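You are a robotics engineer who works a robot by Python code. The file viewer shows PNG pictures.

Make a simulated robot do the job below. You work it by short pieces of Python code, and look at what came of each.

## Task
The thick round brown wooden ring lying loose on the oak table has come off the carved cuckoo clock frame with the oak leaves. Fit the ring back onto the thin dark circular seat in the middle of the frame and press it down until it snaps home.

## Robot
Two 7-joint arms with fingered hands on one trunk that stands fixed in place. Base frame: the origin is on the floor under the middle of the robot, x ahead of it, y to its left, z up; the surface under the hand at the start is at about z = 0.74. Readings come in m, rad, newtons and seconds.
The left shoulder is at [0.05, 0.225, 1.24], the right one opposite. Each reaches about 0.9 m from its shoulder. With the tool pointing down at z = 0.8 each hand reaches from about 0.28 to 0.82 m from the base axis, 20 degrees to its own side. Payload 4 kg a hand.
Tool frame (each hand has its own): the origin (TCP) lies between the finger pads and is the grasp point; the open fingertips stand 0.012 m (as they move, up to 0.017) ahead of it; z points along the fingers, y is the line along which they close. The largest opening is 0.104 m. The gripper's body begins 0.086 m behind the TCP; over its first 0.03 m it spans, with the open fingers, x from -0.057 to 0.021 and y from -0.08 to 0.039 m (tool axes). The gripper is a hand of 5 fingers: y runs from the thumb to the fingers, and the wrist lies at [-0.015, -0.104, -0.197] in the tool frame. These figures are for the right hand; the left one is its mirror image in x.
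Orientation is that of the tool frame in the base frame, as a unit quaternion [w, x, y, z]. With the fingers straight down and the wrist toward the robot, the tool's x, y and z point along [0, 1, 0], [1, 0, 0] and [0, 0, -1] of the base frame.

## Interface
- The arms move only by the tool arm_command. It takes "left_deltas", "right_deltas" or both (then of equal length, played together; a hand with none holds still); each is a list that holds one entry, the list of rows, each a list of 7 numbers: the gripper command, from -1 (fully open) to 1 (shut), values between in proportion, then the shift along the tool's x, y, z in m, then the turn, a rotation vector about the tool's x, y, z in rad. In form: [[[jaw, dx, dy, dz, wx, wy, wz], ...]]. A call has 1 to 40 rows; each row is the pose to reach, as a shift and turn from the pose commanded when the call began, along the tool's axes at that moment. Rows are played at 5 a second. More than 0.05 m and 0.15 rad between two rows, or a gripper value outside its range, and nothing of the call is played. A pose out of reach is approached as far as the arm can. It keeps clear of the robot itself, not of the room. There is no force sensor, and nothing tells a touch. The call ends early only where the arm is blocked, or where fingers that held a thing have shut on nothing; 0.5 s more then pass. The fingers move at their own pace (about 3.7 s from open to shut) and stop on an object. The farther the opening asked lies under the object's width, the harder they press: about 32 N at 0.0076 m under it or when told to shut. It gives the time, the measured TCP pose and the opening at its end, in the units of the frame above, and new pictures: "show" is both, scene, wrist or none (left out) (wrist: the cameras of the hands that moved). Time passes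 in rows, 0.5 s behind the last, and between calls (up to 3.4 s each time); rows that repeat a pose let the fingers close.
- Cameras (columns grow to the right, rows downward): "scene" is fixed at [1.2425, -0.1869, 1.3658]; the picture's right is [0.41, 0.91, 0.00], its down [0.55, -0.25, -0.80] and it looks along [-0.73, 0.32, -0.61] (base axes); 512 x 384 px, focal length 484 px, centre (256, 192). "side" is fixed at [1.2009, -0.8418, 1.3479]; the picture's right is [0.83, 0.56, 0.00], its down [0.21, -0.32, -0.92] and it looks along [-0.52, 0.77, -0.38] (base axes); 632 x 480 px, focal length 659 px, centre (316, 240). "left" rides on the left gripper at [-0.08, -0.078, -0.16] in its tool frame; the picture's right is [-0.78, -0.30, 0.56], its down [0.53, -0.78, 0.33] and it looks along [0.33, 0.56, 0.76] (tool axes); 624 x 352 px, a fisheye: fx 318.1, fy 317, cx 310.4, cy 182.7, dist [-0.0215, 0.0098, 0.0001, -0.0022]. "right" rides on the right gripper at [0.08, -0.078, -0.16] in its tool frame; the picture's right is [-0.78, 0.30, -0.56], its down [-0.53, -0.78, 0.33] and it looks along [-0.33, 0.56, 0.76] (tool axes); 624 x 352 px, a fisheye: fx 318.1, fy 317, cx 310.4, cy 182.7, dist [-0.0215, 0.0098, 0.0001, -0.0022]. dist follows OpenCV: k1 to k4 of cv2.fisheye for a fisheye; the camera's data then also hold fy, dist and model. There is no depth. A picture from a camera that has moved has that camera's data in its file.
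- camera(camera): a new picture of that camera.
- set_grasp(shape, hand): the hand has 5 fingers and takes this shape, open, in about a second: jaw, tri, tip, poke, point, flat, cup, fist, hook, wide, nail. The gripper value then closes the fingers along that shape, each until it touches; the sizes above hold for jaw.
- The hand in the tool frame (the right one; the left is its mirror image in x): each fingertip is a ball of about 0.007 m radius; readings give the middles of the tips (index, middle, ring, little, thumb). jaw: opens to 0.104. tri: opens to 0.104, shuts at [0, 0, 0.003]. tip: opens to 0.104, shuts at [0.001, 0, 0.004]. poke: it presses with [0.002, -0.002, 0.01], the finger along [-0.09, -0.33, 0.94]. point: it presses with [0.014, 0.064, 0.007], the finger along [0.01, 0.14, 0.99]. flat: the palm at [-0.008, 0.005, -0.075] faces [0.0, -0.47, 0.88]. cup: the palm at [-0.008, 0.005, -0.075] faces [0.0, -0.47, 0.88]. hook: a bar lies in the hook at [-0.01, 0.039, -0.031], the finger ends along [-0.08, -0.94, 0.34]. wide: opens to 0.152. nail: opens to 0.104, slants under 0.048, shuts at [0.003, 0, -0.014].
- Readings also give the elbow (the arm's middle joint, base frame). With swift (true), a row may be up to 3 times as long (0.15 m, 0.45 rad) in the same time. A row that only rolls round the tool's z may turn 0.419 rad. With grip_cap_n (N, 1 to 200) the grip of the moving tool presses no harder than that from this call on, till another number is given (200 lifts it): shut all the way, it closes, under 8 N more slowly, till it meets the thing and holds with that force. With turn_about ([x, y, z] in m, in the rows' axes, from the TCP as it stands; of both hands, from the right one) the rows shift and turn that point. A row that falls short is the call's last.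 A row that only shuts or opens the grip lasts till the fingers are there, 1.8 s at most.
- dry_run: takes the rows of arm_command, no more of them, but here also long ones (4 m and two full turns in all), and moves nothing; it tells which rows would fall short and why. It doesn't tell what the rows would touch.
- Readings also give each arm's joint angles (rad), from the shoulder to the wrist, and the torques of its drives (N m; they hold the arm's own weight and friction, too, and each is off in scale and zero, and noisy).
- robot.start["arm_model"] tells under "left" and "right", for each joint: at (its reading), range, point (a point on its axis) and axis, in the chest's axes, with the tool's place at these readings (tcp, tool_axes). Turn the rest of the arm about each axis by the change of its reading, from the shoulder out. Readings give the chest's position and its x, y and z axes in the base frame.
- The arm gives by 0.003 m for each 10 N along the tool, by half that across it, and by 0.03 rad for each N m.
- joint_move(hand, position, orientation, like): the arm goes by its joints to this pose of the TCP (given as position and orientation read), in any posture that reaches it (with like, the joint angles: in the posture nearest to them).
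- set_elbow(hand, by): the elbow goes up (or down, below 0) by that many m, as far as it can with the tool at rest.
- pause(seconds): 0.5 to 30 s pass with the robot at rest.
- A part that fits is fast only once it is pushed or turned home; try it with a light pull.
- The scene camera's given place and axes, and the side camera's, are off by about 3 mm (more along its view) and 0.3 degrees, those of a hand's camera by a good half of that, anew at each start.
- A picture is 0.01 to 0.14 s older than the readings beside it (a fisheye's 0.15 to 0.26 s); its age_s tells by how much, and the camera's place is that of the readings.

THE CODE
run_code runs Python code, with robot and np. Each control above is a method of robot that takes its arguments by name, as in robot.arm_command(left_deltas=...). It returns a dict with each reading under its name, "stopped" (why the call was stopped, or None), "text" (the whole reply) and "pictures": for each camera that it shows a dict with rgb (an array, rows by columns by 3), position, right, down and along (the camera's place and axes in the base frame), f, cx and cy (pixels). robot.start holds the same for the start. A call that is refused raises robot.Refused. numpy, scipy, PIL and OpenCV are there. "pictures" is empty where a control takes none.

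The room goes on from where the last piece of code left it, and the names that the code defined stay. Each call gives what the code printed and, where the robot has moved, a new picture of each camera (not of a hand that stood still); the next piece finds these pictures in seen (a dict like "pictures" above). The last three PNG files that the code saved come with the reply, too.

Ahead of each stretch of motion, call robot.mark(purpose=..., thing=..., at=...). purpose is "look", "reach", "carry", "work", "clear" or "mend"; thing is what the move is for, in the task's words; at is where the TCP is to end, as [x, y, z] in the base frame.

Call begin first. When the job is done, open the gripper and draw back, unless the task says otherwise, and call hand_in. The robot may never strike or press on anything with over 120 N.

Request:
begin()

```text
The code runs in /workdir/runs/start0.
clock: 0.0
left_position: [0.5374, 0.3471, 1.0392]
left_orientation: [-0.001, 0.661, 0.75, 0.0]
left_width: 0.1038
left_shape: jaw
left_fingertips: [[-0.0066, 0.0575, 0.0022], [0.0108, 0.0593, 0.004], [0.0281, 0.0607, 0.0004], [0.0433, 0.057, -0.0189], [-0.0005, -0.0589, 0.0025]]
left_joint angles: [0.604, 0.935, -0.321, 2.002, 0.785, -1.595, 0.632]
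left_joint torques: [11.78, 8.82, 6.83, 2.16, -0.5, 0.68, 0.04]
left_elbow: [0.1856, 0.5027, 1.0763]
right_position: [0.6144, -0.177, 0.9874]
right_orientation: [0.001, 0.661, 0.751, 0.0]
right_width: 0.1036
right_shape: jaw
right_fingertips: [[0.0064, 0.0574, 0.0033], [-0.0116, 0.0588, 0.0029], [-0.0278, 0.0593, 0.001], [-0.043, 0.0564, -0.0184], [0.0, -0.0591, 0.0024]]
right_joint angles: [0.848, 0.576, -0.707, 1.752, 0.628, -1.482, 0.581]
right_joint torques: [17.61, 2.4, 4.14, 2.97, -0.51, 0.66, 0.07]
right_elbow: [0.2834, -0.4063, 1.0503]
chest position: [-0.0002, -0.0, 1.2403]
chest axes: [[1.0, 0.0, 0.0], [0.0, 1.0, 0.0], [0.0, 0.0, 1.0]]
at 0 s; pictures: scene, right, left, side
```

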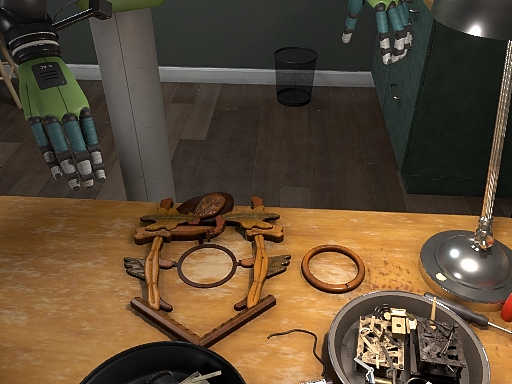

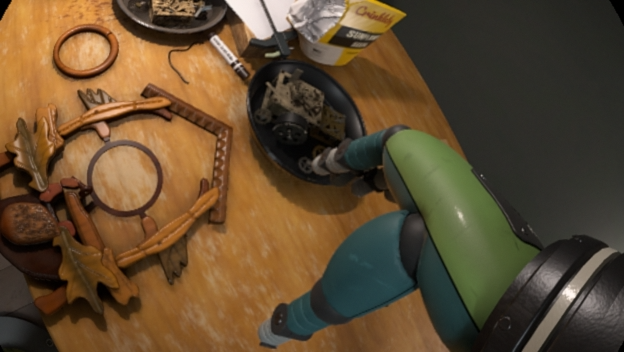

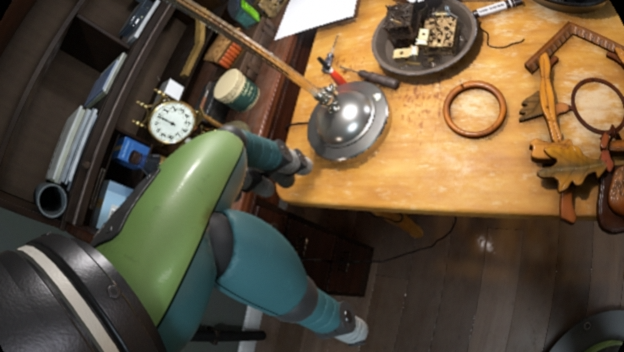

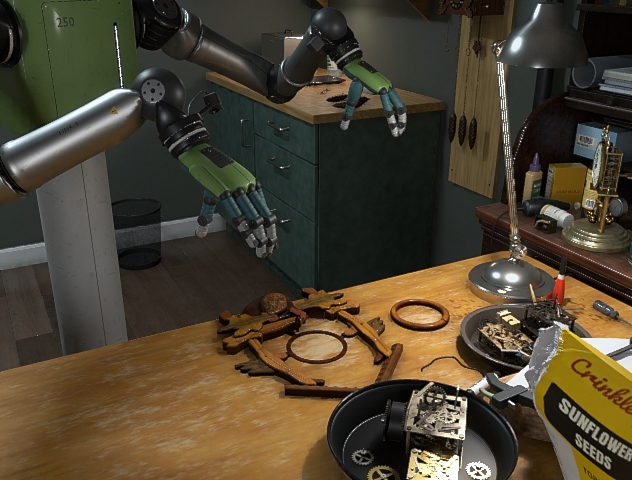

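```python
import cv2, pickle
from PIL import Image
S=robot.start
print(S.keys())
for k,p in S['pictures'].items():
    print(k,{a:(b if a!='rgb' else b.shape) for a,b in p.items()})
print(S['arm_model'])
def crop(p,x0,y0,x1,y1,s,fn):
    im=Image.fromarray(p['rgb'][y0:y1,x0:x1]).resize(((x1-x0)*s,(y1-y0)*s),Image.BICUBIC); im.save(fn)
P=S['pictures']
crop(P['scene'],110,180,390,360,4,'a.png')
crop(P['side'],200,270,470,410,5,'b.png')
crop(P['right'],0,0,260,330,4,'c.png')
```

```text
dict_keys(['stopped', 'text', 'clock', 'left_position', 'left_orientation', 'left_width', 'left_shape', 'left_fingertips', 'left_joint angles', 'left_joint torques', 'left_elbow', 'right_position', 'right_orientation', 'right_width', 'right_shape', 'right_fingertips', 'right_joint angles', 'right_joint torques', 'right_elbow', 'chest position', 'chest axes', 'pictures', 'arm_model'])
scene {'position': array([ 1.2425, -0.1869,  1.3658]), 'right': array([0.4065, 0.9137, 0.    ]), 'down': array([ 0.5534, -0.2462, -0.7957]), 'along': array([-0.727 ,  0.3234, -0.6057]), 'f': 483.8, 'cx': 256.0, 'cy': 192.0, 'age_s': 0.025, 'rgb': (384, 512, 3)}
right {'position': array([ 0.5276, -0.1067,  1.1481]), 'right': array([ 0.3916, -0.7326,  0.5567]), 'down': array([-0.703 , -0.6286, -0.3328]), 'along': array([ 0.5937, -0.2609, -0.7611]), 'f': 318.1, 'cx': 310.4, 'cy': 182.7, 'fy': 317.0, 'dist': array([-0.0215,  0.0098,  0.0001, -0.0022]), 'model': 'fisheye', 'age_s': 0.217, 'rgb': (352, 624, 3)}
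left {'position': array([0.4689, 0.2588, 1.1986]), 'right': array([-0.1931, -0.8077, -0.5571]), 'down': array([-0.8394,  0.43  , -0.3326]), 'along': array([ 0.5082,  0.4033, -0.761 ]), 'f': 318.1, 'cx': 310.4, 'cy': 182.7, 'fy': 317.0, 'dist': array([-0.0215,  0.0098,  0.0001, -0.0022]), 'model': 'fisheye', 'age_s': 0.209, 'rgb': (352, 624, 3)}
side {'position': array([ 1.2009, -0.8418,  1.3479]), 'right': array([0.829 , 0.5593, 0.    ]), 'down': array([ 0.2127, -0.3152, -0.9249]), 'along': array([-0.5173,  0.7667, -0.3803]), 'f': 659.4, 'cx': 316.0, 'cy': 240.0, 'age_s': 0.022, 'rgb': (480, 632, 3)}
{'left': {'at': [0.60476, 0.93497, -0.32062, 2.00137, 0.7847, -1.59506, 0.63233], 'range': [[-1.15192, 2.96706], [-0.40143, 2.56563], [-2.56563, 2.56563], [0.03491, 2.51327], [-2.86234, 2.86234], [-2.00713, 2.00713], [-3.00197, 3.00197]], 'point': [[0.05, 0.155, 0.0], [0.05, 0.225, 0.0], [0.0855, 0.3095, -0.0513], [0.1867, 0.5029, -0.1644], [0.2744, 0.4625, -0.1172], [0.4314, 0.3489, -0.004], [0.4642, 0.3531, -0.0479]], 'axis': [[0.0, -1.0, 0.0], [0.8227, 0.0, 0.5685], [-0.3376, -0.8046, 0.4885], [0.1748, -0.5635, -0.8074], [-0.6995, 0.506, -0.5046], [-0.3659, -0.8602, -0.3553], [-0.5967, -0.0761, 0.7989]], 'slides': [False, False, False, False, False, False, False], 'tcp': [0.5368, 0.3473, -0.2012], 'tool_axes': [[-0.127, 0.9919, -0.0003], [0.9919, 0.127, -0.0004], [-0.0004, -0.0004, -1.0]]}, 'right': {'at': [0.84806, 0.57683, -0.70668, 1.75144, 0.62884, -1.48213, 0.58137], 'range': [[-1.15192, 2.96706], [-0.40143, 2.56563], [-2.56563, 2.56563], [0.03491, 2.51327], [-2.86234, 2.86234], [-2.00713, 2.00713], [-3.00197, 3.00197]], 'point': [[0.05, -0.155, 0.0], [0.05, -0.225, 0.0], [0.116, -0.2823, -0.0582], [0.2854, -0.405, -0.1873], [0.3684, -0.3469, -0.1516], [0.5128, -0.2047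, -0.055], [0.5456, -0.2005, -0.099]], 'axis': [[0.0, -1.0, 0.0], [-0.6614, 0.0, -0.75], [0.6286, -0.5454, -0.5544], [0.1185, -0.6374, 0.7613], [0.6431, 0.6334, 0.4303], [0.5408, -0.7735, 0.3305], [0.597, 0.0761, -0.7987]], 'slides': [False, False, False, False, False, False, False], 'tcp': [0.6145, -0.1766, -0.2523], 'tool_axes': [[-0.1265, 0.992, 0.0], [0.992, 0.1265, 0.0], [0.0, 0.0, -1.0]]}}
at 0 s; pictures: a.png, b.png, c.png
```

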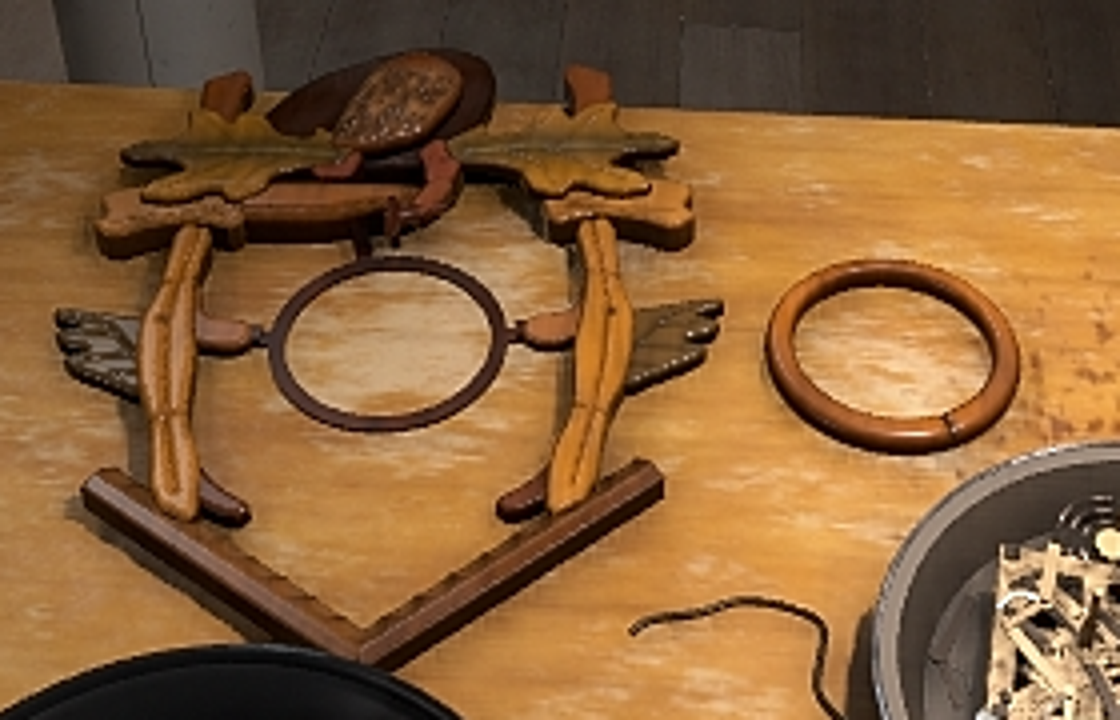

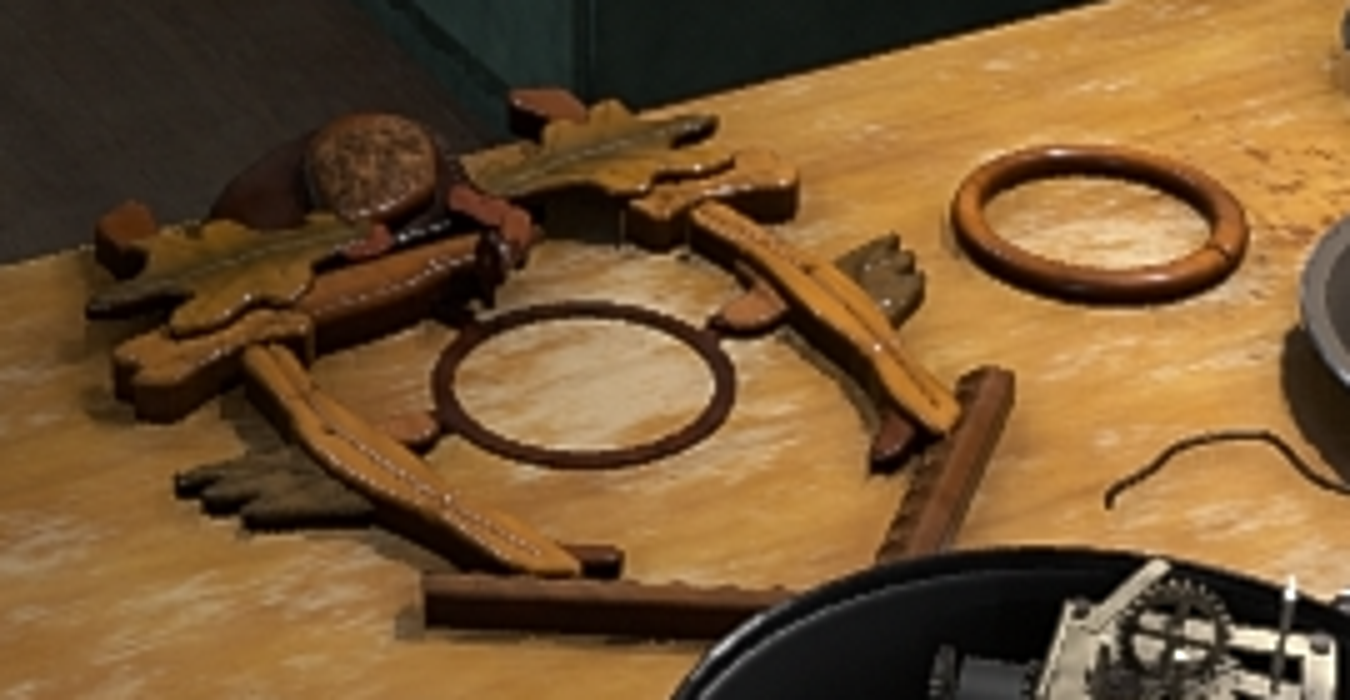

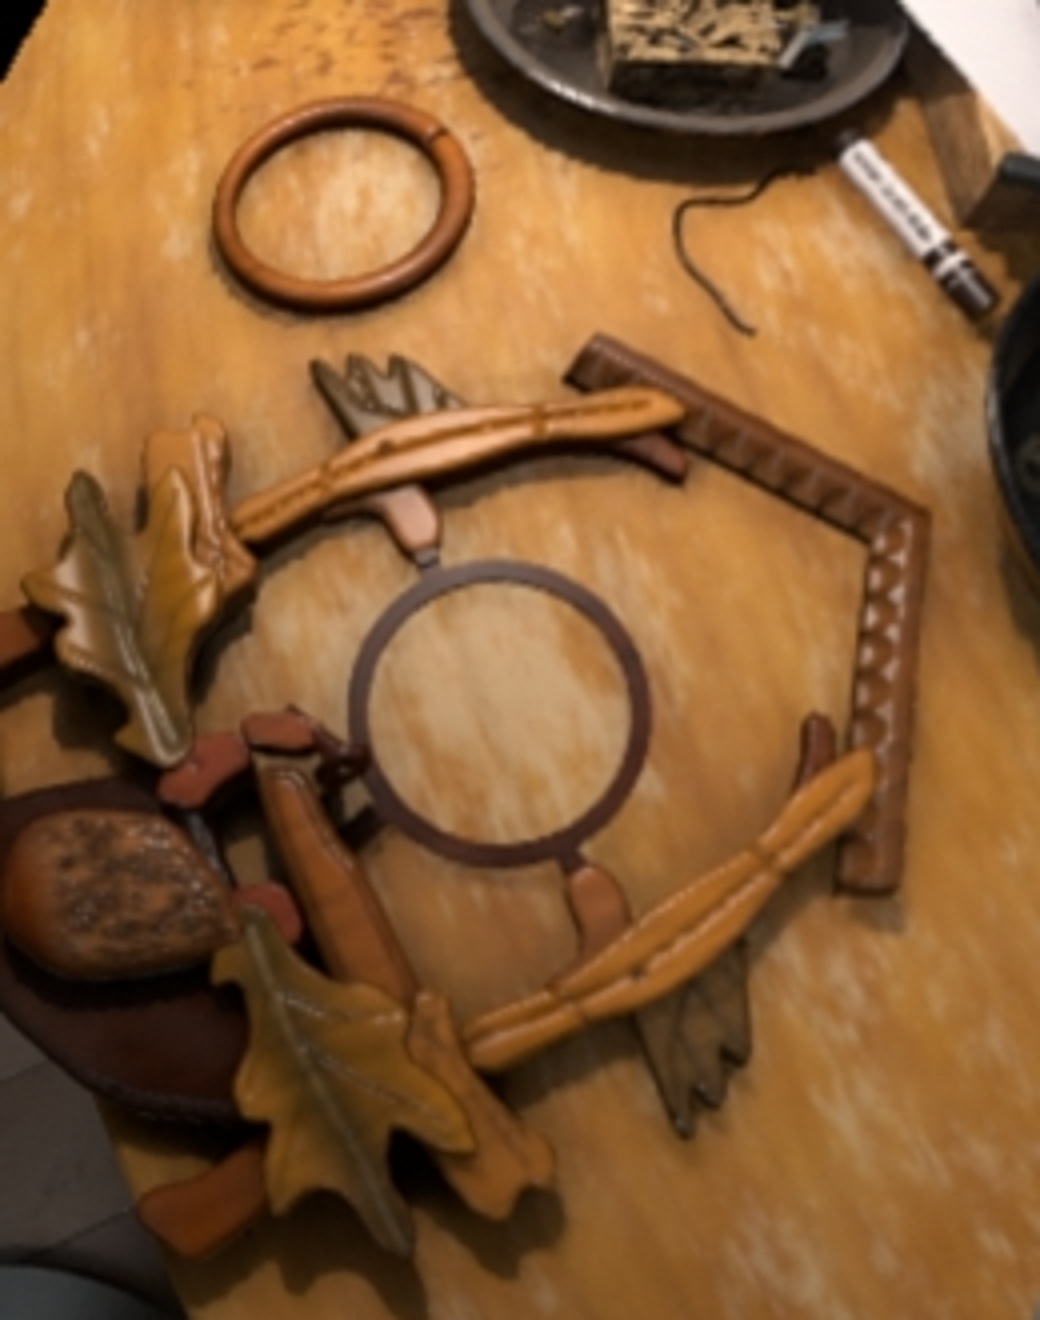

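```python
from scipy.spatial.transform import Rotation as Rot
def proj(p,X):
    X=np.asarray(X,float); d=X-p['position']
    x=d@p['right']; y=d@p['down']; z=d@p['along']
    if p.get('model')=='fisheye':
        r=np.hypot(x,y); th=np.arctan2(r,z); k=p['dist']
        td=th*(1+k[0]*th**2+k[1]*th**4+k[2]*th**6+k[3]*th**8)
        s=td/np.maximum(r,1e-12)
        return np.stack([p['cx']+p['f']*x*s,p['cy']+p['fy']*y*s],-1)
    return np.stack([p['cx']+p['f']*x/z,p['cy']+p['f']*y/z],-1)
def ray(p,u,v):
    if p.get('model')=='fisheye':
        a=(u-p['cx'])/p['f']; b=(v-p['cy'])/p['fy']; td=np.hypot(a,b); th=td; k=p['dist']
        for i in range(20): th=td/(1+k[0]*th**2+k[1]*th**4+k[2]*th**6+k[3]*th**8)
        d=np.array([a/td*np.sin(th),b/td*np.sin(th),np.cos(th)])
    else:
        d=np.array([(u-p['cx'])/p['f'],(v-p['cy'])/p['f'],1.]); d/=np.linalg.norm(d)
    return d[0]*p['right']+d[1]*p['down']+d[2]*p['along']
def onz(p,u,v,z):
    d=ray(p,u,v); return p['position']+d*(z-p['position'][2])/d[2]
def tri(obs):
    A=np.zeros((3,3));b=np.zeros(3)
    for p,u,v in obs:
        d=ray(p,u,v); d/=np.linalg.norm(d); M=np.eye(3)-np.outer(d,d); A+=M; b+=M@p['position']
    X=np.linalg.solve(A,b)
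    return X,[np.round(proj(p,X)-[u,v],1) for p,u,v in obs]
def ortho(p,x0,x1,y0,y1,z,res=0.0005):
    # up = +x, left=+y
    xs=np.arange(x1,x0,-res); ys=np.arange(y1,y0,-res)
    X,Y=np.meshgrid(xs,ys,indexing='ij')
    uv=proj(p,np.stack([X,Y,np.full_like(X,z)],-1)).astype(np.float32)
    return cv2.remap(p['rgb'],uv[...,0],uv[...,1],cv2.INTER_CUBIC)
print('ring',tri([(P['scene'],333,268.5),(P['side'],419.5,314),(P['right'],85.5,50),(P['left'],474,109)]))
print('seat',tri([(P['scene'],206.7,265.5),(P['side'],316.3,346.5),(P['right'],124.5,177.7)]))
ims=[ortho(P[k],0.45,0.85,-0.2,0.35,0.745,0.0008) for k in ['scene','side','right','left']]
Image.fromarray(np.vstack([np.hstack(ims[:2]),np.hstack(ims[2:])])).save('a.png')
crop(P['left'],420,20,624,240,5,'b.png')
```

```text
ring (array([0.75137256, 0.17784418, 0.74485464]), [array([-1. , -1.2]), array([1.3, 0.6]), array([-0.7,  1.2]), array([-0.8, -0.8])])
seat (array([ 0.65116698, -0.02109944,  0.7408496 ]), [array([-0.6, -1. ]), array([1.6, 0.6]), array([-0.2,  1. ])])
at 0 s; pictures: a.png, b.png
```

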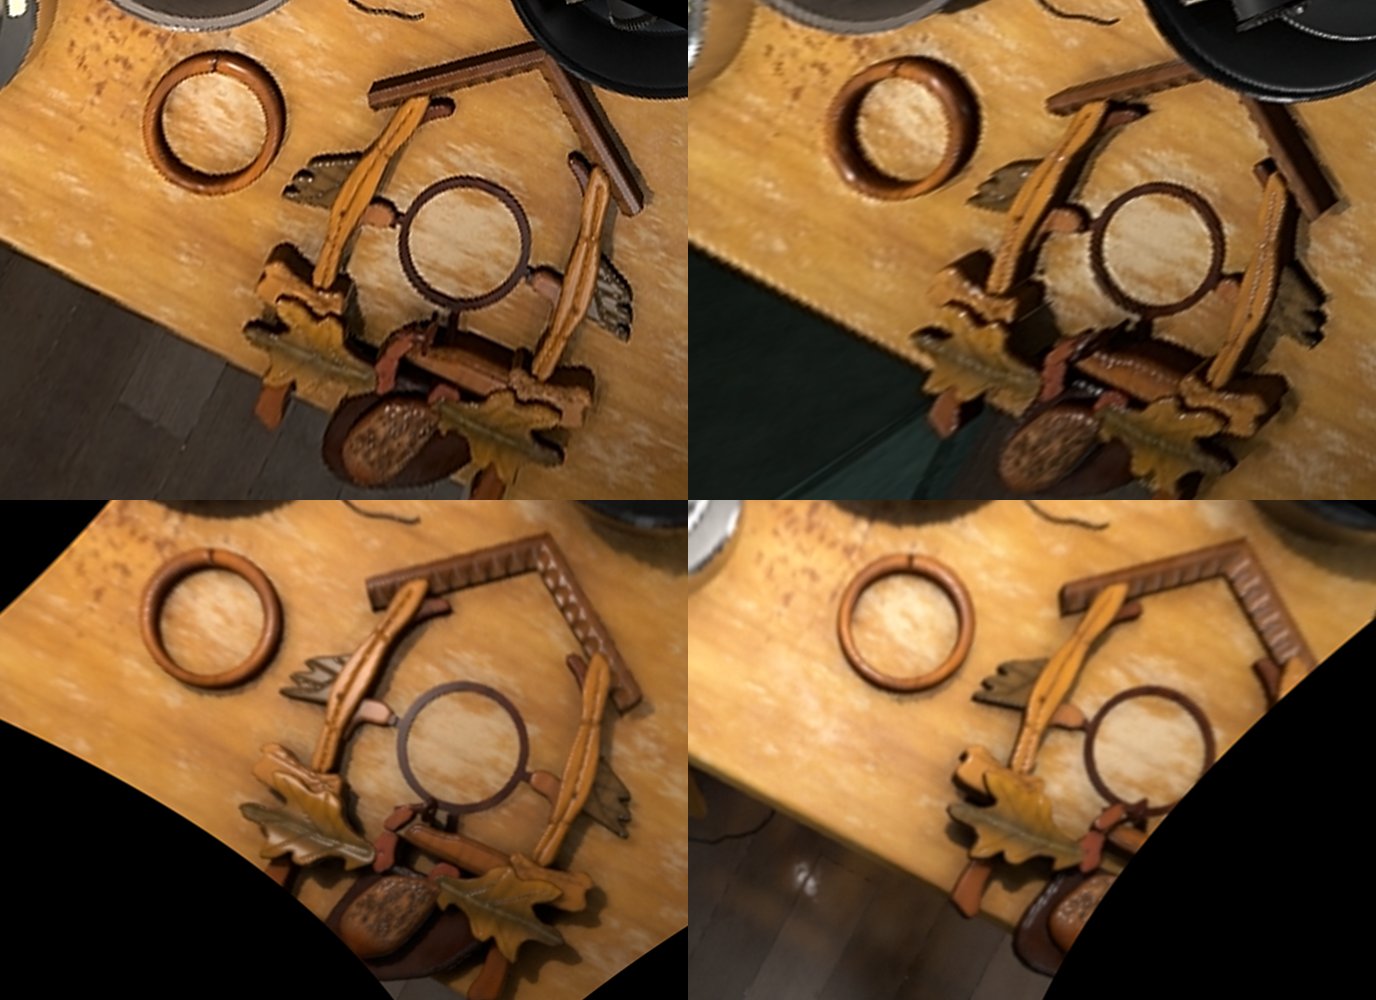

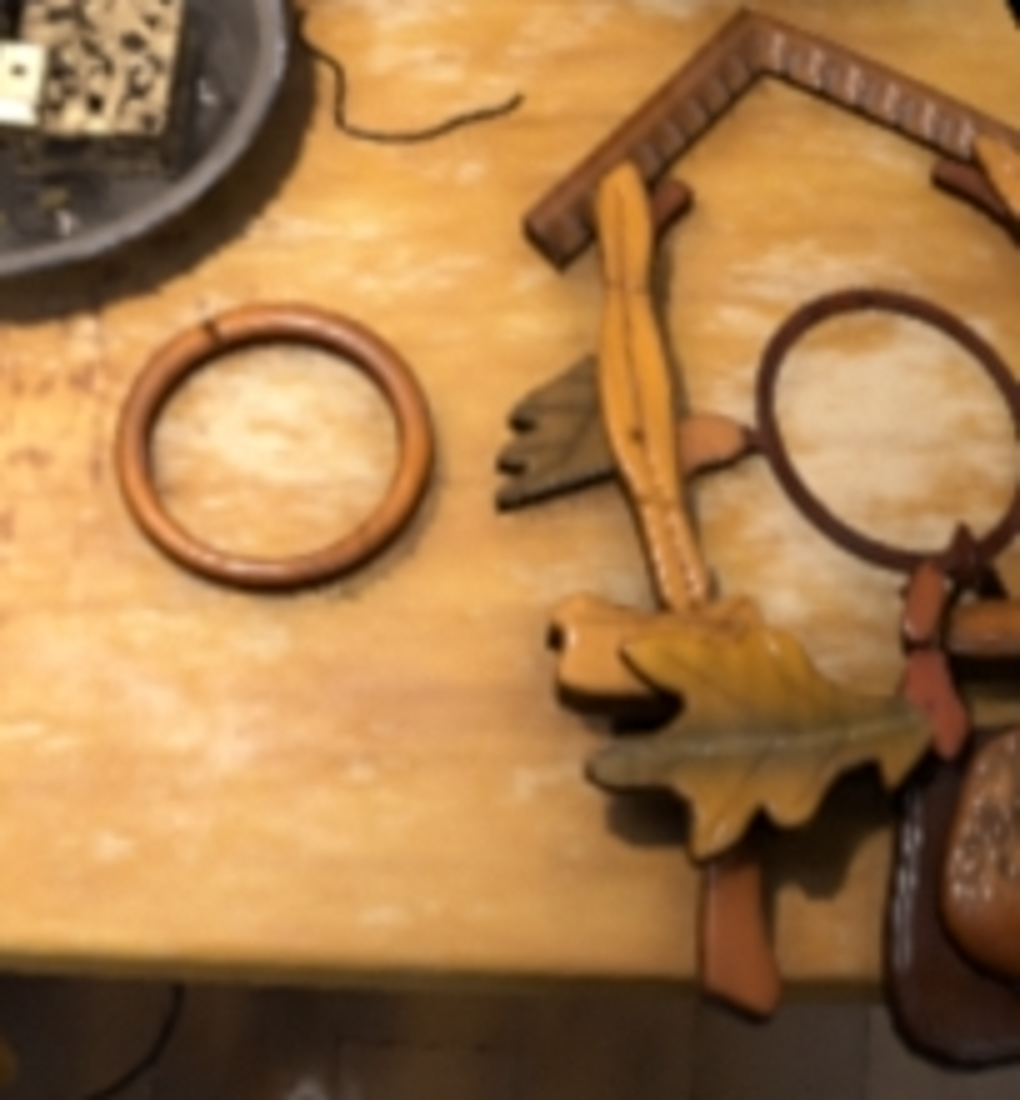

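```python
from scipy.optimize import least_squares
from scipy.ndimage import map_coordinates, gaussian_filter1d
def samp(p,uv):
    im=p['rgb'].astype(float)
    return np.stack([map_coordinates(im[...,c],[uv[...,1],uv[...,0]],order=1,mode='nearest') for c in range(3)],-1)
def torus_sil(p,c,R,r,ang,side,Rm=np.eye(3)):
    # silhouette points of a torus; side +1 outer, -1 inner
    e=np.stack([np.cos(ang),np.sin(ang),0*ang],-1)@Rm.T; t=np.stack([-np.sin(ang),np.cos(ang),0*ang],-1)@Rm.T
    C=c+R*e; v=C-p['position']; v/=np.linalg.norm(v,axis=-1,keepdims=True)
    n=np.cross(v,t); n/=np.linalg.norm(n,axis=-1,keepdims=True)
    n*=np.sign((n*e).sum(-1,keepdims=True))
    return C+side*r*n, side*n
def overlay(p,curves,box,s,cols=[(0,255,0),(0,255,255),(255,0,255),(255,255,0)]):
    x0,y0,x1,y1=box
    im=np.array(Image.fromarray(p['rgb'][y0:y1,x0:x1]).resize(((x1-x0)*s,(y1-y0)*s),Image.BICUBIC))
    for i,X in enumerate(curves):
        uv=(proj(p,X)-[x0,y0]+0.5)*s-0.5
        for u,v in uv.reshape(-1,2): cv2.circle(im,(int(round(u)),int(round(v))),1,cols[i%len(cols)],-1)
    return im
ims=[]
for k in ['scene','side','right','left']:
    ims.append(ortho(P[k],0.751-0.07,0.751+0.07,0.178-0.07,0.178+0.07,0.7465,0.00025)[:560,:560])
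Image.fromarray(np.vstack([np.hstack(ims[:2]),np.hstack(ims[2:])])).save('a.png')
ims=[]
for k in ['scene','side','right','left']:
    ims.append(ortho(P[k],0.651-0.098,0.651+0.098,-0.021-0.098,-0.021+0.098,0.742,0.00035)[:560,:560])
Image.fromarray(np.vstack([np.hstack(ims[:2]),np.hstack(ims[2:])])).save('b.png')
print('lamp base',tri([(P['scene'],484,243),(P['side'],516,255),(P['left'],330,100)]))
print('lamp head',tri([(P['scene'],490,15),(P['side'],542,62)]))
print('spike',tri([(P['scene'],110+392/4,180+200/4),(P['side'],200+490/5,270+237/5),(P['right'],365/4,755/4),(P['left'],420+962/5,20+525/5)]))
print('string end',tri([(P['scene'],110+632/4-.5,180+632/4-.5),(P['side'],200+1108/5-.5,270+503/5-.5),(P['right'],752/4-.5,331/4-.5),(P['left'],420+520/5-.5,20+98/5-.5)]))
```

```text
lamp base (array([0.85911623, 0.3892452 , 0.81650896]), [array([-3.3, -0.6]), array([2. , 0.3]), array([-1.2,  0.3])])
lamp head (array([0.90860001, 0.20404931, 1.21949448]), [array([0.1, 3. ]), array([-0.5, -1.7])])
spike (array([ 0.60094751, -0.00156243,  0.77366796]), [array([-2. ,  0.5]), array([2.6, 0.5]), array([-3.5, -0. ]), array([ 1.2, -0.7])])
string end (array([0.83359912, 0.01402074, 0.74227659]), [array([-0.1, -1.4]), array([ 1.6, -0.1]), array([-0. ,  2.3]), array([-0.7, -0.4])])
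at 0 s; pictures: a.png, b.png
```

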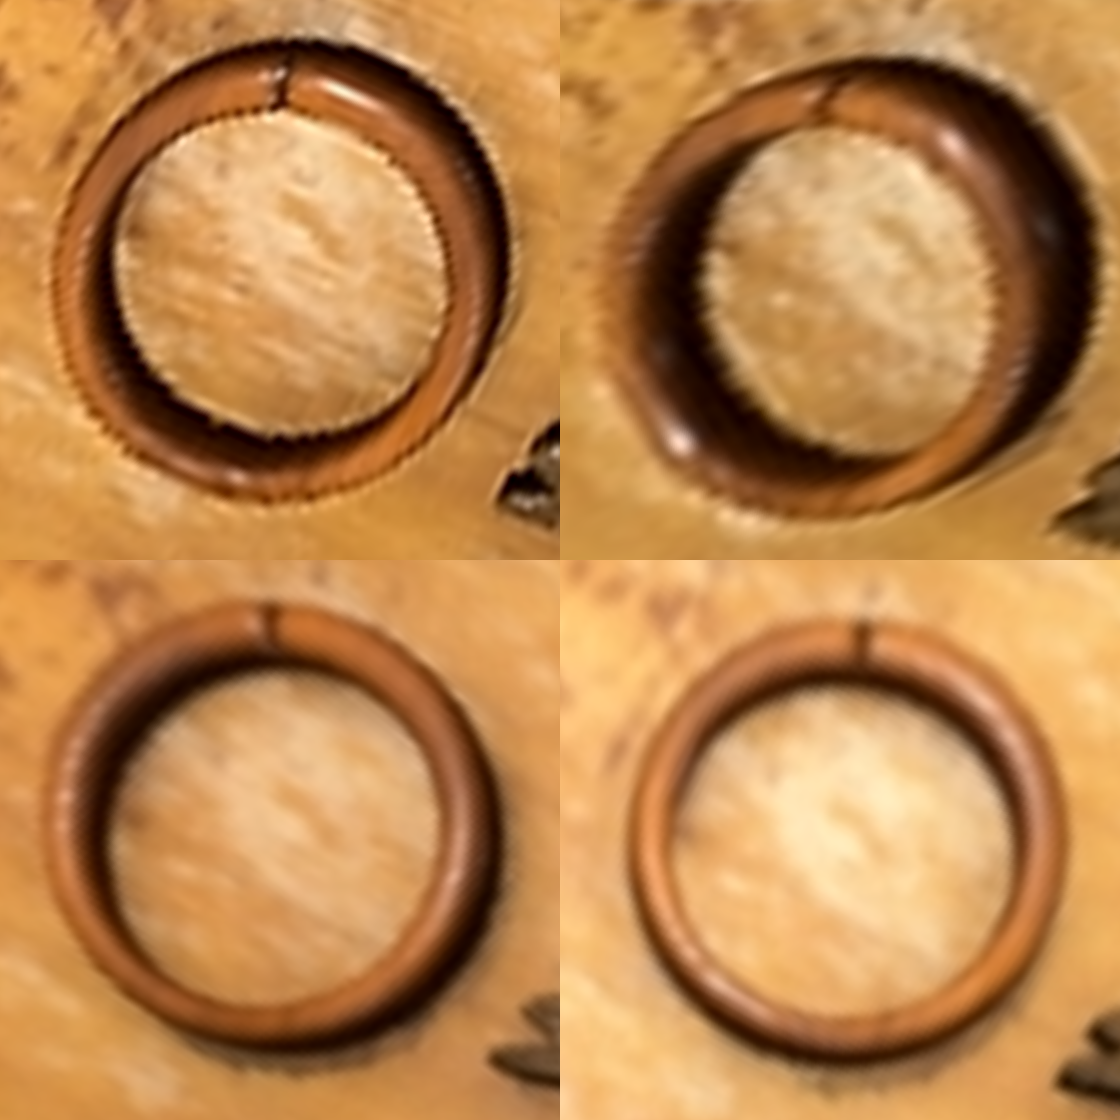

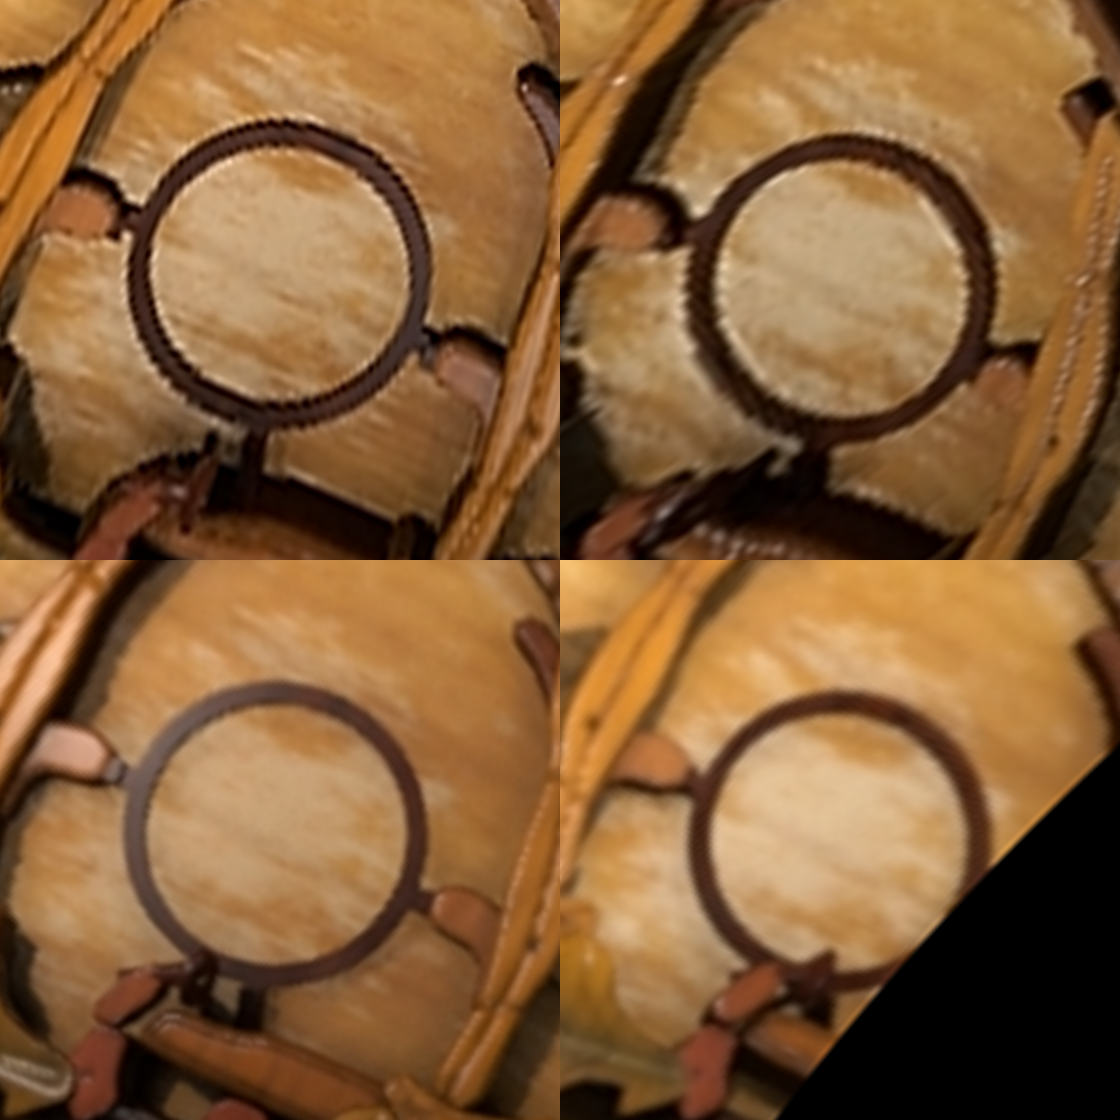

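```python
def edge_pts(p,X,N,half=3.0,minc=15,ch=None):
    # X model edge pts, N outward (dark->light) normals in 3D
    uv=proj(p,X); n=proj(p,X+N*1e-4)-uv; n/=np.linalg.norm(n,axis=-1,keepdims=True)
    t=np.arange(-half,half+.01,0.1)
    pts=uv[:,None]+t[None,:,None]*n[:,None]
    col=samp(p,pts); g=col[...,1] if ch is None else col@np.array(ch)
    d=gaussian_filter1d(g,6,axis=1,order=1)*10
    i=d.argmax(1); st=d.max(1)
    H,W=p['rgb'].shape[:2]
    ok=(i>2)&(i<len(t)-3)&(st>minc)&(uv[:,0]>3)&(uv[:,0]<W-4)&(uv[:,1]>3)&(uv[:,1]<H-4)
    return pts[np.arange(len(i)),i],n,ok
def fit_torus(p,c0,R=0.0485,r=0.0065,free='xyRr',angs=None,half=3.0,minc=10):
    ang=np.radians(np.arange(0,360,3.)) if angs is None else angs
    par=dict(x=c0[0],y=c0[1],z=c0[2],R=R,r=r,a=0.,b=0.)
    def mod(q):
        Rm=Rot.from_rotvec([q['a'],q['b'],0]).as_matrix()
        o=[torus_sil(p,np.array([q['x'],q['y'],q['z']]),q['R'],q['r'],ang,s,Rm) for s in (1,-1)]
        return np.vstack([o[0][0],o[1][0]]),np.vstack([o[0][1],o[1][1]])
    for it in range(5):
        X,N=mod(par); e,n,ok=edge_pts(p,X,N,half if it<3 else min(half,2.5),minc)
        def res(v):
            q=dict(par); q.update(zip(free,v)); return ((proj(p,mod(q)[0])-e)*n).sum(1)[ok]
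        s=least_squares(res,[par[k] for k in free],loss='cauchy',f_scale=0.4,x_scale=1e-3); par.update(zip(free,s.x))
    return {k:round(float(v),4) for k,v in par.items()},int(ok.sum()),round(float(np.median(abs(s.fun))),2)
def fit_seat(p,c0,Ro=0.053,Ri=0.045,h=0.002,free='xyOI',angs=None,half=3.0,minc=10):
    ang=np.radians(np.arange(0,360,3.)) if angs is None else angs
    par=dict(x=c0[0],y=c0[1],z=c0[2],O=Ro,I=Ri,h=h)
    e_=np.stack([np.cos(ang),np.sin(ang),0*ang],-1)
    def mod(q):
        c=np.array([q['x'],q['y'],q['z']]); out=[];Ns=[]
        for R,s in ((q['O'],1),(q['I'],-1)):
            X=c+R*e_; fac=((p['position']-X)*e_*s).sum(1)>0
            X=X-np.outer(fac,[0,0,q['h']]); out.append(X); Ns.append(s*e_)
        return np.vstack(out),np.vstack(Ns)
    for it in range(5):
        X,N=mod(par); e,n,ok=edge_pts(p,X,N,half if it<3 else min(half,2.5),minc)
        def res(v):
            q=dict(par); q.update(zip(free,v)); return ((proj(p,mod(q)[0])-e)*n).sum(1)[ok]
        s=least_squares(res,[par[k] for k in free],loss='cauchy',f_scale=0.4,x_scale=1e-3); par.update(zip(free,s.x))
    return {k:round(float(v),4) for k,v in par.items()},int(ok.sum()),round(float(np.median(abs(s.fun))),2)
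obsr=[];obss=[]
for k in ['scene','side','right','left']:
    a=fit_torus(P[k],[0.751,0.178,0.7465]); b=fit_seat(P[k],[0.651,-0.021,0.742],free='xyOIh')
    print(k,a,b)
    obsr.append((P[k],*proj(P[k],[a[0][c] for c in 'xyz']))); obss.append((P[k],*proj(P[k],[b[0][c] for c in 'xyz'])))
print(tri(obsr),tri(obss)); print(tri(obsr[2:]),tri(obss[2:]))
ims=[]
for k in ['scene','side','right','left']:
    u,v=proj(P[k],[0.595,0.0,0.76]).round().astype(int); u=min(u,P[k]['rgb'].shape[1]-25)
    print(k,u-25,v-25)
    ims.append(overlay(P[k],[],(u-25,v-25,u+25,v+25),11))
im=np.vstack([np.hstack(ims[:2]),np.hstack(ims[2:])])
Image.fromarray((255*(im/255.)**0.6).astype(np.uint8)).save('a.png')
```

```text
scene ({'x': 0.7527, 'y': 0.178, 'z': 0.7465, 'R': 0.0493, 'r': 0.0069, 'a': 0.0, 'b': 0.0}, 240, 0.2) ({'x': 0.6517, 'y': -0.0204, 'z': 0.742, 'O': 0.053, 'I': 0.0458, 'h': 0.0029}, 232, 0.1)
side ({'x': 0.7487, 'y': 0.1757, 'z': 0.7465, 'R': 0.0492, 'r': 0.007, 'a': 0.0, 'b': 0.0}, 240, 0.21) ({'x': 0.6468, 'y': -0.0195, 'z': 0.742, 'O': 0.0532, 'I': 0.0459, 'h': 0.0026}, 233, 0.11)
right ({'x': 0.7521, 'y': 0.1801, 'z': 0.7465, 'R': 0.0498, 'r': 0.0073, 'a': 0.0, 'b': 0.0}, 240, 0.2) ({'x': 0.6537, 'y': -0.0191, 'z': 0.742, 'O': 0.0532, 'I': 0.0462, 'h': 0.0043}, 225, 0.1)
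left ({'x': 0.7492, 'y': 0.1767, 'z': 0.7465, 'R': 0.0488, 'r': 0.0068, 'a': 0.0, 'b': 0.0}, 240, 0.31) ({'x': 0.6511, 'y': -0.0215, 'z': 0.742, 'O': 0.0523, 'I': 0.0458, 'h': 0.0031}, 179, 0.1)
(array([0.75024994, 0.1777096 , 0.74636877]), [array([-0.9, -0.8]), array([ 1.2, -0.1]), array([-0. ,  1.5]), array([-0.8, -0.2])]) (array([ 0.65107074, -0.02074355,  0.74350254]), [array([-0.4, -0.8]), array([1.6, 0.3]), array([-0.3,  1.8]), array([-0.1, -0.3])])
(array([0.74875563, 0.17723598, 0.74977027]), [array([-0.5,  0.7]), array([-0.4, -0.7])]) (array([ 0.6514247 , -0.0198846 ,  0.74478208]), [array([-0.6,  0.9]), array([-0.5, -0.7])])
scene 181 209
side 273 298
right 60 170
left 574 108
at 0 s; pictures: a.png
```

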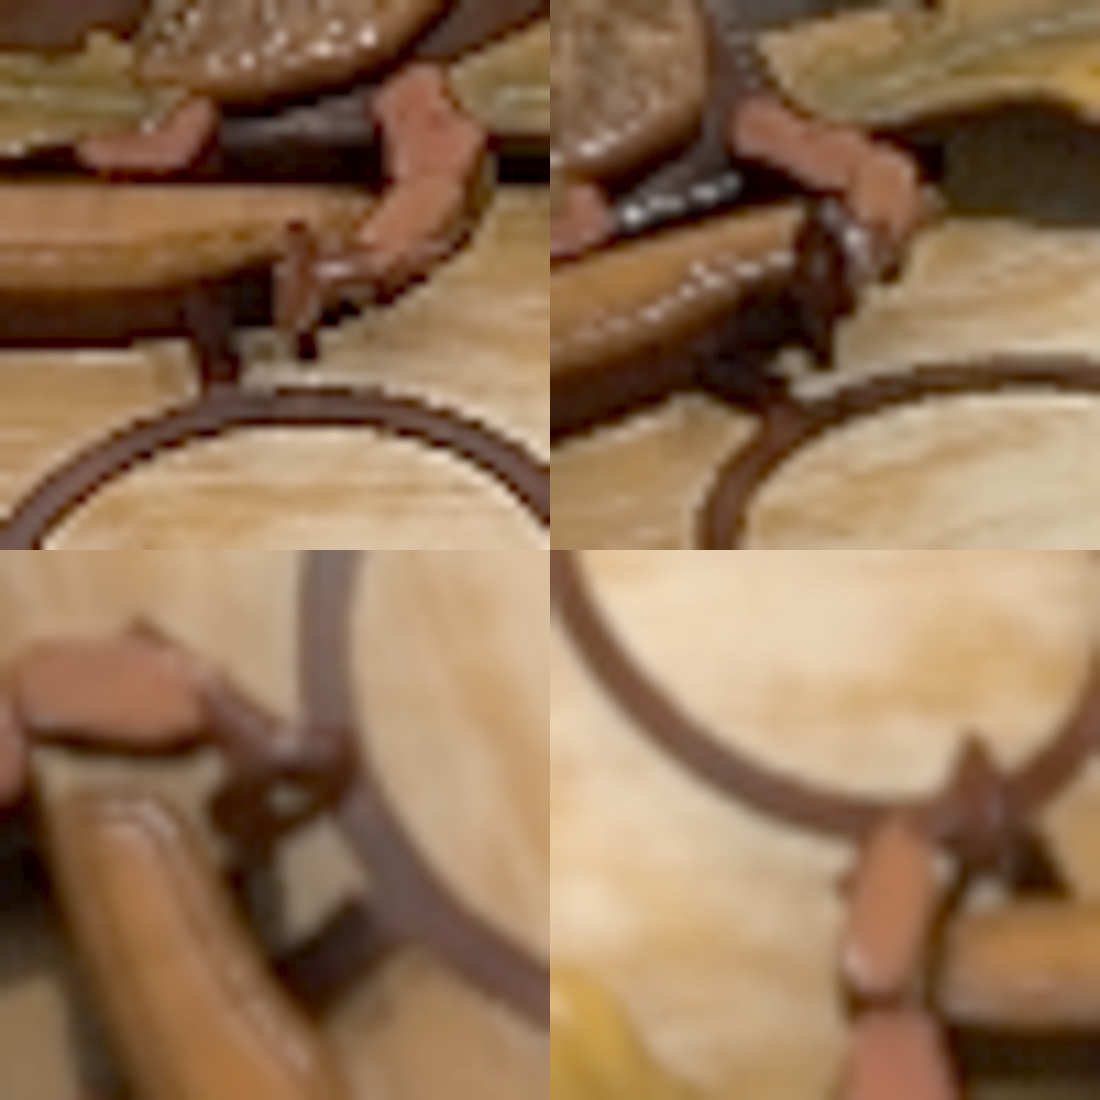

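```python
# local correction of each camera so they agree at the seat's centre
seatc=np.array([0.6511,-0.0207,0.7430])
off={k:np.array(o[1:])-proj(P[k],seatc) for k,o in zip(['scene','side','right','left'],obss)}
def tri2(d):
    X,r=tri([(P[k],*(np.array(uv)-off[k])) for k,uv in d.items()]); e=X-seatc
    return np.round(X,4),'rad',round(np.hypot(*e[:2]),4),'ang',round(np.degrees(np.arctan2(e[1],e[0]))),r
print('spike',tri2(dict(scene=(208.5,241),side=(297.8,331),right=(92.7,189.5),left=(612.1,124.3))))
print('strap',tri2(dict(scene=(181+400/11-.5,209+228/11-.5),side=(273+335/11-.5,298+190/11-.5),right=(60+130/11-.5,170+135/11-.5),left=(574+345/11-.5,108+330/11-.5))))
print('log corner',tri2(dict(scene=(110+545/4-.5,180+205/4-.5),side=(200+632/5-.5,270+205/5-.5),right=(250/4-.5,575/4-.5),left=(420+745/5-.5,20+603/5-.5))))
print('stub',tri2(dict(scene=(110+540/4-.5,180+325/4-.5),side=(200+742/5-.5,270+310/5-.5),right=(418/4-.5,525/4-.5),left=(420+725/5-.5,20+438/5-.5))))
print('branch knot',tri2(dict(scene=(110+610/4-.5,180+314/4-.5),right=(387/4-.5,443/4-.5),left=(420+638/5-.5,20+436/5-.5))))
print(S['text'])
help(robot.dry_run); help(robot.arm_command); help(robot.set_grasp)
```

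```text
spike (array([ 0.6064, -0.0058,  0.7543]), 'rad', np.float64(0.0471), 'ang', 162, [array([-2.7,  0.4]), array([ 2.4, -2.2]), array([1.6, 1.4]), array([-1.4,  2.5])])
strap (array([0.5935, 0.0213, 0.7654]), 'rad', np.float64(0.0713), 'ang', 144, [array([ 0. , -0.6]), array([-0.1,  0.4]), array([ 0.6, -0.5]), array([0. , 0.4])])
log corner (array([0.6176, 0.0704, 0.7604]), 'rad', np.float64(0.0971), 'ang', 110, [array([0.4, 0.6]), array([ 2.8, -0.1]), array([-1.7,  0.9]), array([3.3, 0.2])])
stub (array([0.6757, 0.0428, 0.7483]), 'rad', np.float64(0.0681), 'ang', 69, [array([ 0.3, -0.1]), array([-0.3, -0.2]), array([0. , 1.2]), array([-0.8, -0.6])])
branch knot (array([0.6872, 0.0715, 0.7548]), 'rad', np.float64(0.099), 'ang', 69, [array([ 0.2, -0.4]), array([0.1, 1.1]), array([-0.6, -0.5])])
clock: 0.0
left_position: [0.5374, 0.3471, 1.0392]
left_orientation: [-0.001, 0.661, 0.75, 0.0]
left_width: 0.1038
left_shape: jaw
left_fingertips: [[-0.0066, 0.0575, 0.0022], [0.0108, 0.0593, 0.004], [0.0281, 0.0607, 0.0004], [0.0433, 0.057, -0.0189], [-0.0005, -0.0589, 0.0025]]
left_joint angles: [0.604, 0.935, -0.321, 2.002, 0.785, -1.595, 0.632]
left_joint torques: [11.78, 8.82, 6.83, 2.16, -0.5, 0.68, 0.04]
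left_elbow: [0.1856, 0.5027, 1.0763]
right_position: [0.6144, -0.177, 0.9874]
right_orientation: [0.001, 0.661, 0.751, 0.0]
right_width: 0.1036
right_shape: jaw
right_fingertips: [[0.0064, 0.0574, 0.0033], [-0.0116, 0.0588, 0.0029], [-0.0278, 0.0593, 0.001], [-0.043, 0.0564, -0.0184], [0.0, -0.0591, 0.0024]]
right_joint angles: [0.848, 0.576, -0.707, 1.752, 0.628, -1.482, 0.581]
right_joint torques: [17.61, 2.4, 4.14, 2.97, -0.51, 0.66, 0.07]
right_elbow: [0.2834, -0.4063, 1.0503]
chest position: [-0.0002, -0.0, 1.2403]
chest axes: [[1.0, 0.0, 0.0], [0.0, 1.0, 0.0], [0.0, 0.0, 1.0]]
Help on function call in module __main__:

call(**given)

Help on function call in module __main__:

call(**given)

Help on function call in module __main__:

call(**given)
at 0 s; pictures: none, as the robot has not moved
```

```python
print('bell',tri2(dict(scene=(181+298/11-.5,209+288/11-.5),side=(273+272/11-.5,298+282/11-.5),right=(60+290/11-.5,170+250/11-.5),left=(574+432/11-.5,108+255/11-.5))))
def Rq(q): return Rot.from_quat([q[1],q[2],q[3],q[0]])
def Rdown(yaw):
    a=np.radians(yaw); y=np.array([np.cos(a),np.sin(a),0]); z=np.array([0,0,-1.]); return Rot.from_matrix(np.stack([np.cross(y,z),y,z],1))
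cmd={'p':np.array(S['left_position']),'R':Rq(S['left_orientation'])}
def rows_from(poses,c=None):
    c=c or cmd
    return [[float(j),*map(float,c['R'].inv().apply(np.array(p)-c['p'])),*map(float,(c['R'].inv()*R).as_rotvec())] for j,p,R in poses]
for y1,y2 in [(-10,-50),(-25,-55),(-35,-60),(10,25),(0,20)]:
    r=robot.dry_run(left_deltas=[rows_from([(-1,[0.75,0.178,0.82],Rdown(y1)),(-1,[0.75,0.178,0.745],Rdown(y1)),(-1,[0.75,0.178,0.82],Rdown(y1)),(-1,[0.651,-0.021,0.82],Rdown(y2)),(-1,[0.651,-0.021,0.74],Rdown(y2))])])
    print(y1,y2,r['text'])
```

```text
bell (array([ 5.970e-01, -2.000e-04,  7.608e-01]), 'rad', np.float64(0.0578), 'ang', 159, [array([-0.8,  0.1]), array([ 0.4, -0.3]), array([ 0.1, -0.4]), array([-0.2,  0.7])])
-10 -50 every row is in reach
left fingertips at the last pose, as now bent (base frame): [[0.684, -0.069, 0.737], [0.698, -0.059, 0.736], [0.711, -0.049, 0.74], [0.721, -0.037, 0.759], [0.613, 0.024, 0.738]]
-25 -55 every row is in reach
left fingertips at the last pose, as now bent (base frame): [[0.68, -0.072, 0.737], [0.694, -0.063, 0.736], [0.709, -0.054, 0.74], [0.719, -0.043, 0.759], [0.617, 0.027, 0.738]]
-35 -60 left hand would fall short: row 2 (row 2: joint 4 at its end (1 is at the shoulder); short by 0.023 m and 0.0 rad; another posture of the arm reaches the last pose)
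left fingertips at the last pose, as now bent (base frame): [[0.675, -0.074, 0.737], [0.69, -0.067, 0.736], [0.705, -0.059, 0.74], [0.717, -0.049, 0.759], [0.622, 0.03, 0.738]]
10 25 every row is in reach
left fingertips at the last pose, as now bent (base frame): [[0.706, -0.002, 0.737], [0.7, 0.014, 0.736], [0.694, 0.03, 0.74], [0.685, 0.042, 0.759], [0.598, -0.046, 0.738]]
0 20 every row is in reach
left fingertips at the last pose, as now bent (base frame): [[0.708, -0.007, 0.737], [0.703, 0.009, 0.736], [0.698, 0.026, 0.74], [0.69, 0.039, 0.759], [0.596, -0.041, 0.738]]
at 0 s; pictures: scene, side
```

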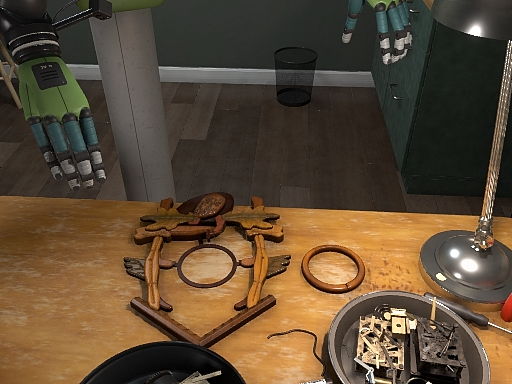

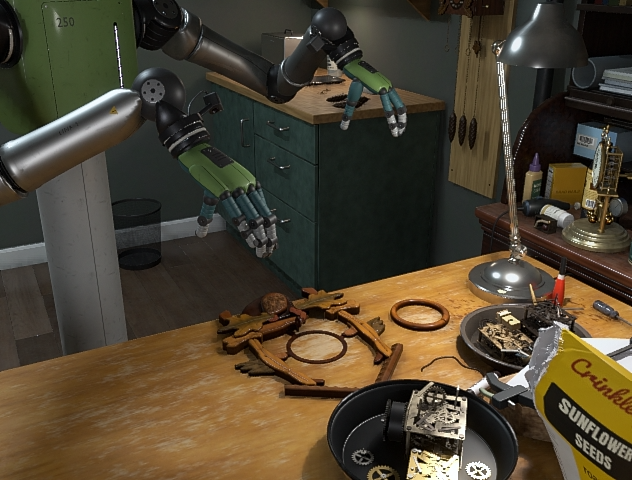

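```python
from scipy.spatial.transform import Slerp
log=[]
def show(r):
    R=Rq(r['left_orientation']); p=np.array(r['left_position'])
    print('t',r['clock'],'stopped',r['stopped'],'pos',p,'err mm',np.round((p-cmd['p'])*1e3,1),'rot err',np.round((R*cmd['R'].inv()).as_rotvec(),4),'w',r['left_width'])
    print(' tips',r['left_fingertips']); print(' tips base',np.round(p+R.apply(r['left_fingertips']),4).tolist()); print(' q',r['left_joint angles'],'tau',r['left_joint torques'])
def play(poses,**kw):
    r=robot.arm_command(left_deltas=[rows_from(poses)],**kw)
    cmd['p']=np.array(poses[-1][1],float); cmd['R']=poses[-1][2]; cmd['j']=poses[-1][0]; log.append(r); show(r); return r
def bez(ctrl,R1,j1,n,j0=None):
    ctrl=[cmd['p']]+[np.array(c,float) for c in ctrl]; j0=cmd['j'] if j0 is None else j0
    def B(s):
        c=list(ctrl)
        while len(c)>1: c=[a*(1-s)+b*s for a,b in zip(c[:-1],c[1:])]
        return c[0]
    ss=np.linspace(0,1,400); pts=np.array([B(s) for s in ss]); L=np.r_[0,np.cumsum(np.linalg.norm(np.diff(pts,axis=0),axis=1))]
    sl=Slerp([0,1],Rot.concatenate([cmd['R'],R1])); out=[]
    for i in range(1,n+1):
        u=(1-np.cos(np.pi*i/n))/2; s=np.interp(u*L[-1],L,ss) if L[-1]>1e-9 else u
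        out.append((j0+(j1-j0)*u,B(s),sl(min(u,1))))
    return out
def jw(w,full=0.152): return 1-2*w/full
Rp=Rdown(-15); ringc=np.array([0.7502,0.1775,0.747])
tgt=ringc-Rp.apply([0.002,0,0]); tgt[2]=0.80
robot.mark(purpose='reach',thing='thick round brown wooden ring',at=[float(tgt[0]),float(tgt[1]),0.75])
r=robot.set_grasp(shape='wide',hand='left'); cmd['j']=-1; show(r)
r=play(bez([tgt+[-0.02,0.015,0.11],tgt],Rp,jw(0.128),16))
```

```text
t 0.9 stopped None pos [0.5374 0.347  1.0392] err mm [ 0.  -0.1  0. ] rot err [0. 0. 0.] w 0.1501
 tips [[-0.0053, 0.0819, -0.0131], [0.0113, 0.0815, -0.0119], [0.0285, 0.0795, -0.013], [0.0451, 0.0741, -0.0342], [-0.0005, -0.084, -0.0135]]
 tips base [[0.6193, 0.352, 1.0522], [0.6169, 0.3684, 1.051], [0.6127, 0.3852, 1.0521], [0.6053, 0.401, 1.0734], [0.4541, 0.3359, 1.0528]]
 q [0.606, 0.935, -0.321, 2.002, 0.785, -1.595, 0.632] tau [11.95, 8.68, 6.92, 2.13, -0.54, 0.78, 0.05]
t 4.8 stopped None pos [0.7503 0.1768 0.8001] err mm [0.6 1.2 0.1] rot err [-0.0012  0.0016  0.0052] w 0.1278
 tips [[-0.0062, 0.071, -0.0053], [0.0107, 0.0703, -0.0039], [0.0275, 0.0708, -0.0076], [0.0431, 0.0683, -0.027], [0.0003, -0.071, -0.0047]]
 tips base [[0.8174, 0.1528, 0.8053], [0.821, 0.1693, 0.8039], [0.8258, 0.1854, 0.8076], [0.8273, 0.2012, 0.8269], [0.6817, 0.1951, 0.8049]]
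 q [0.918, 0.216, -0.688, 0.726, 0.656, -0.836, -0.003] tau [20.9, -0.04, 3.91, 5.01, -0.05, 0.96, 0.07]
at 5 s; pictures: scene, left, side
```

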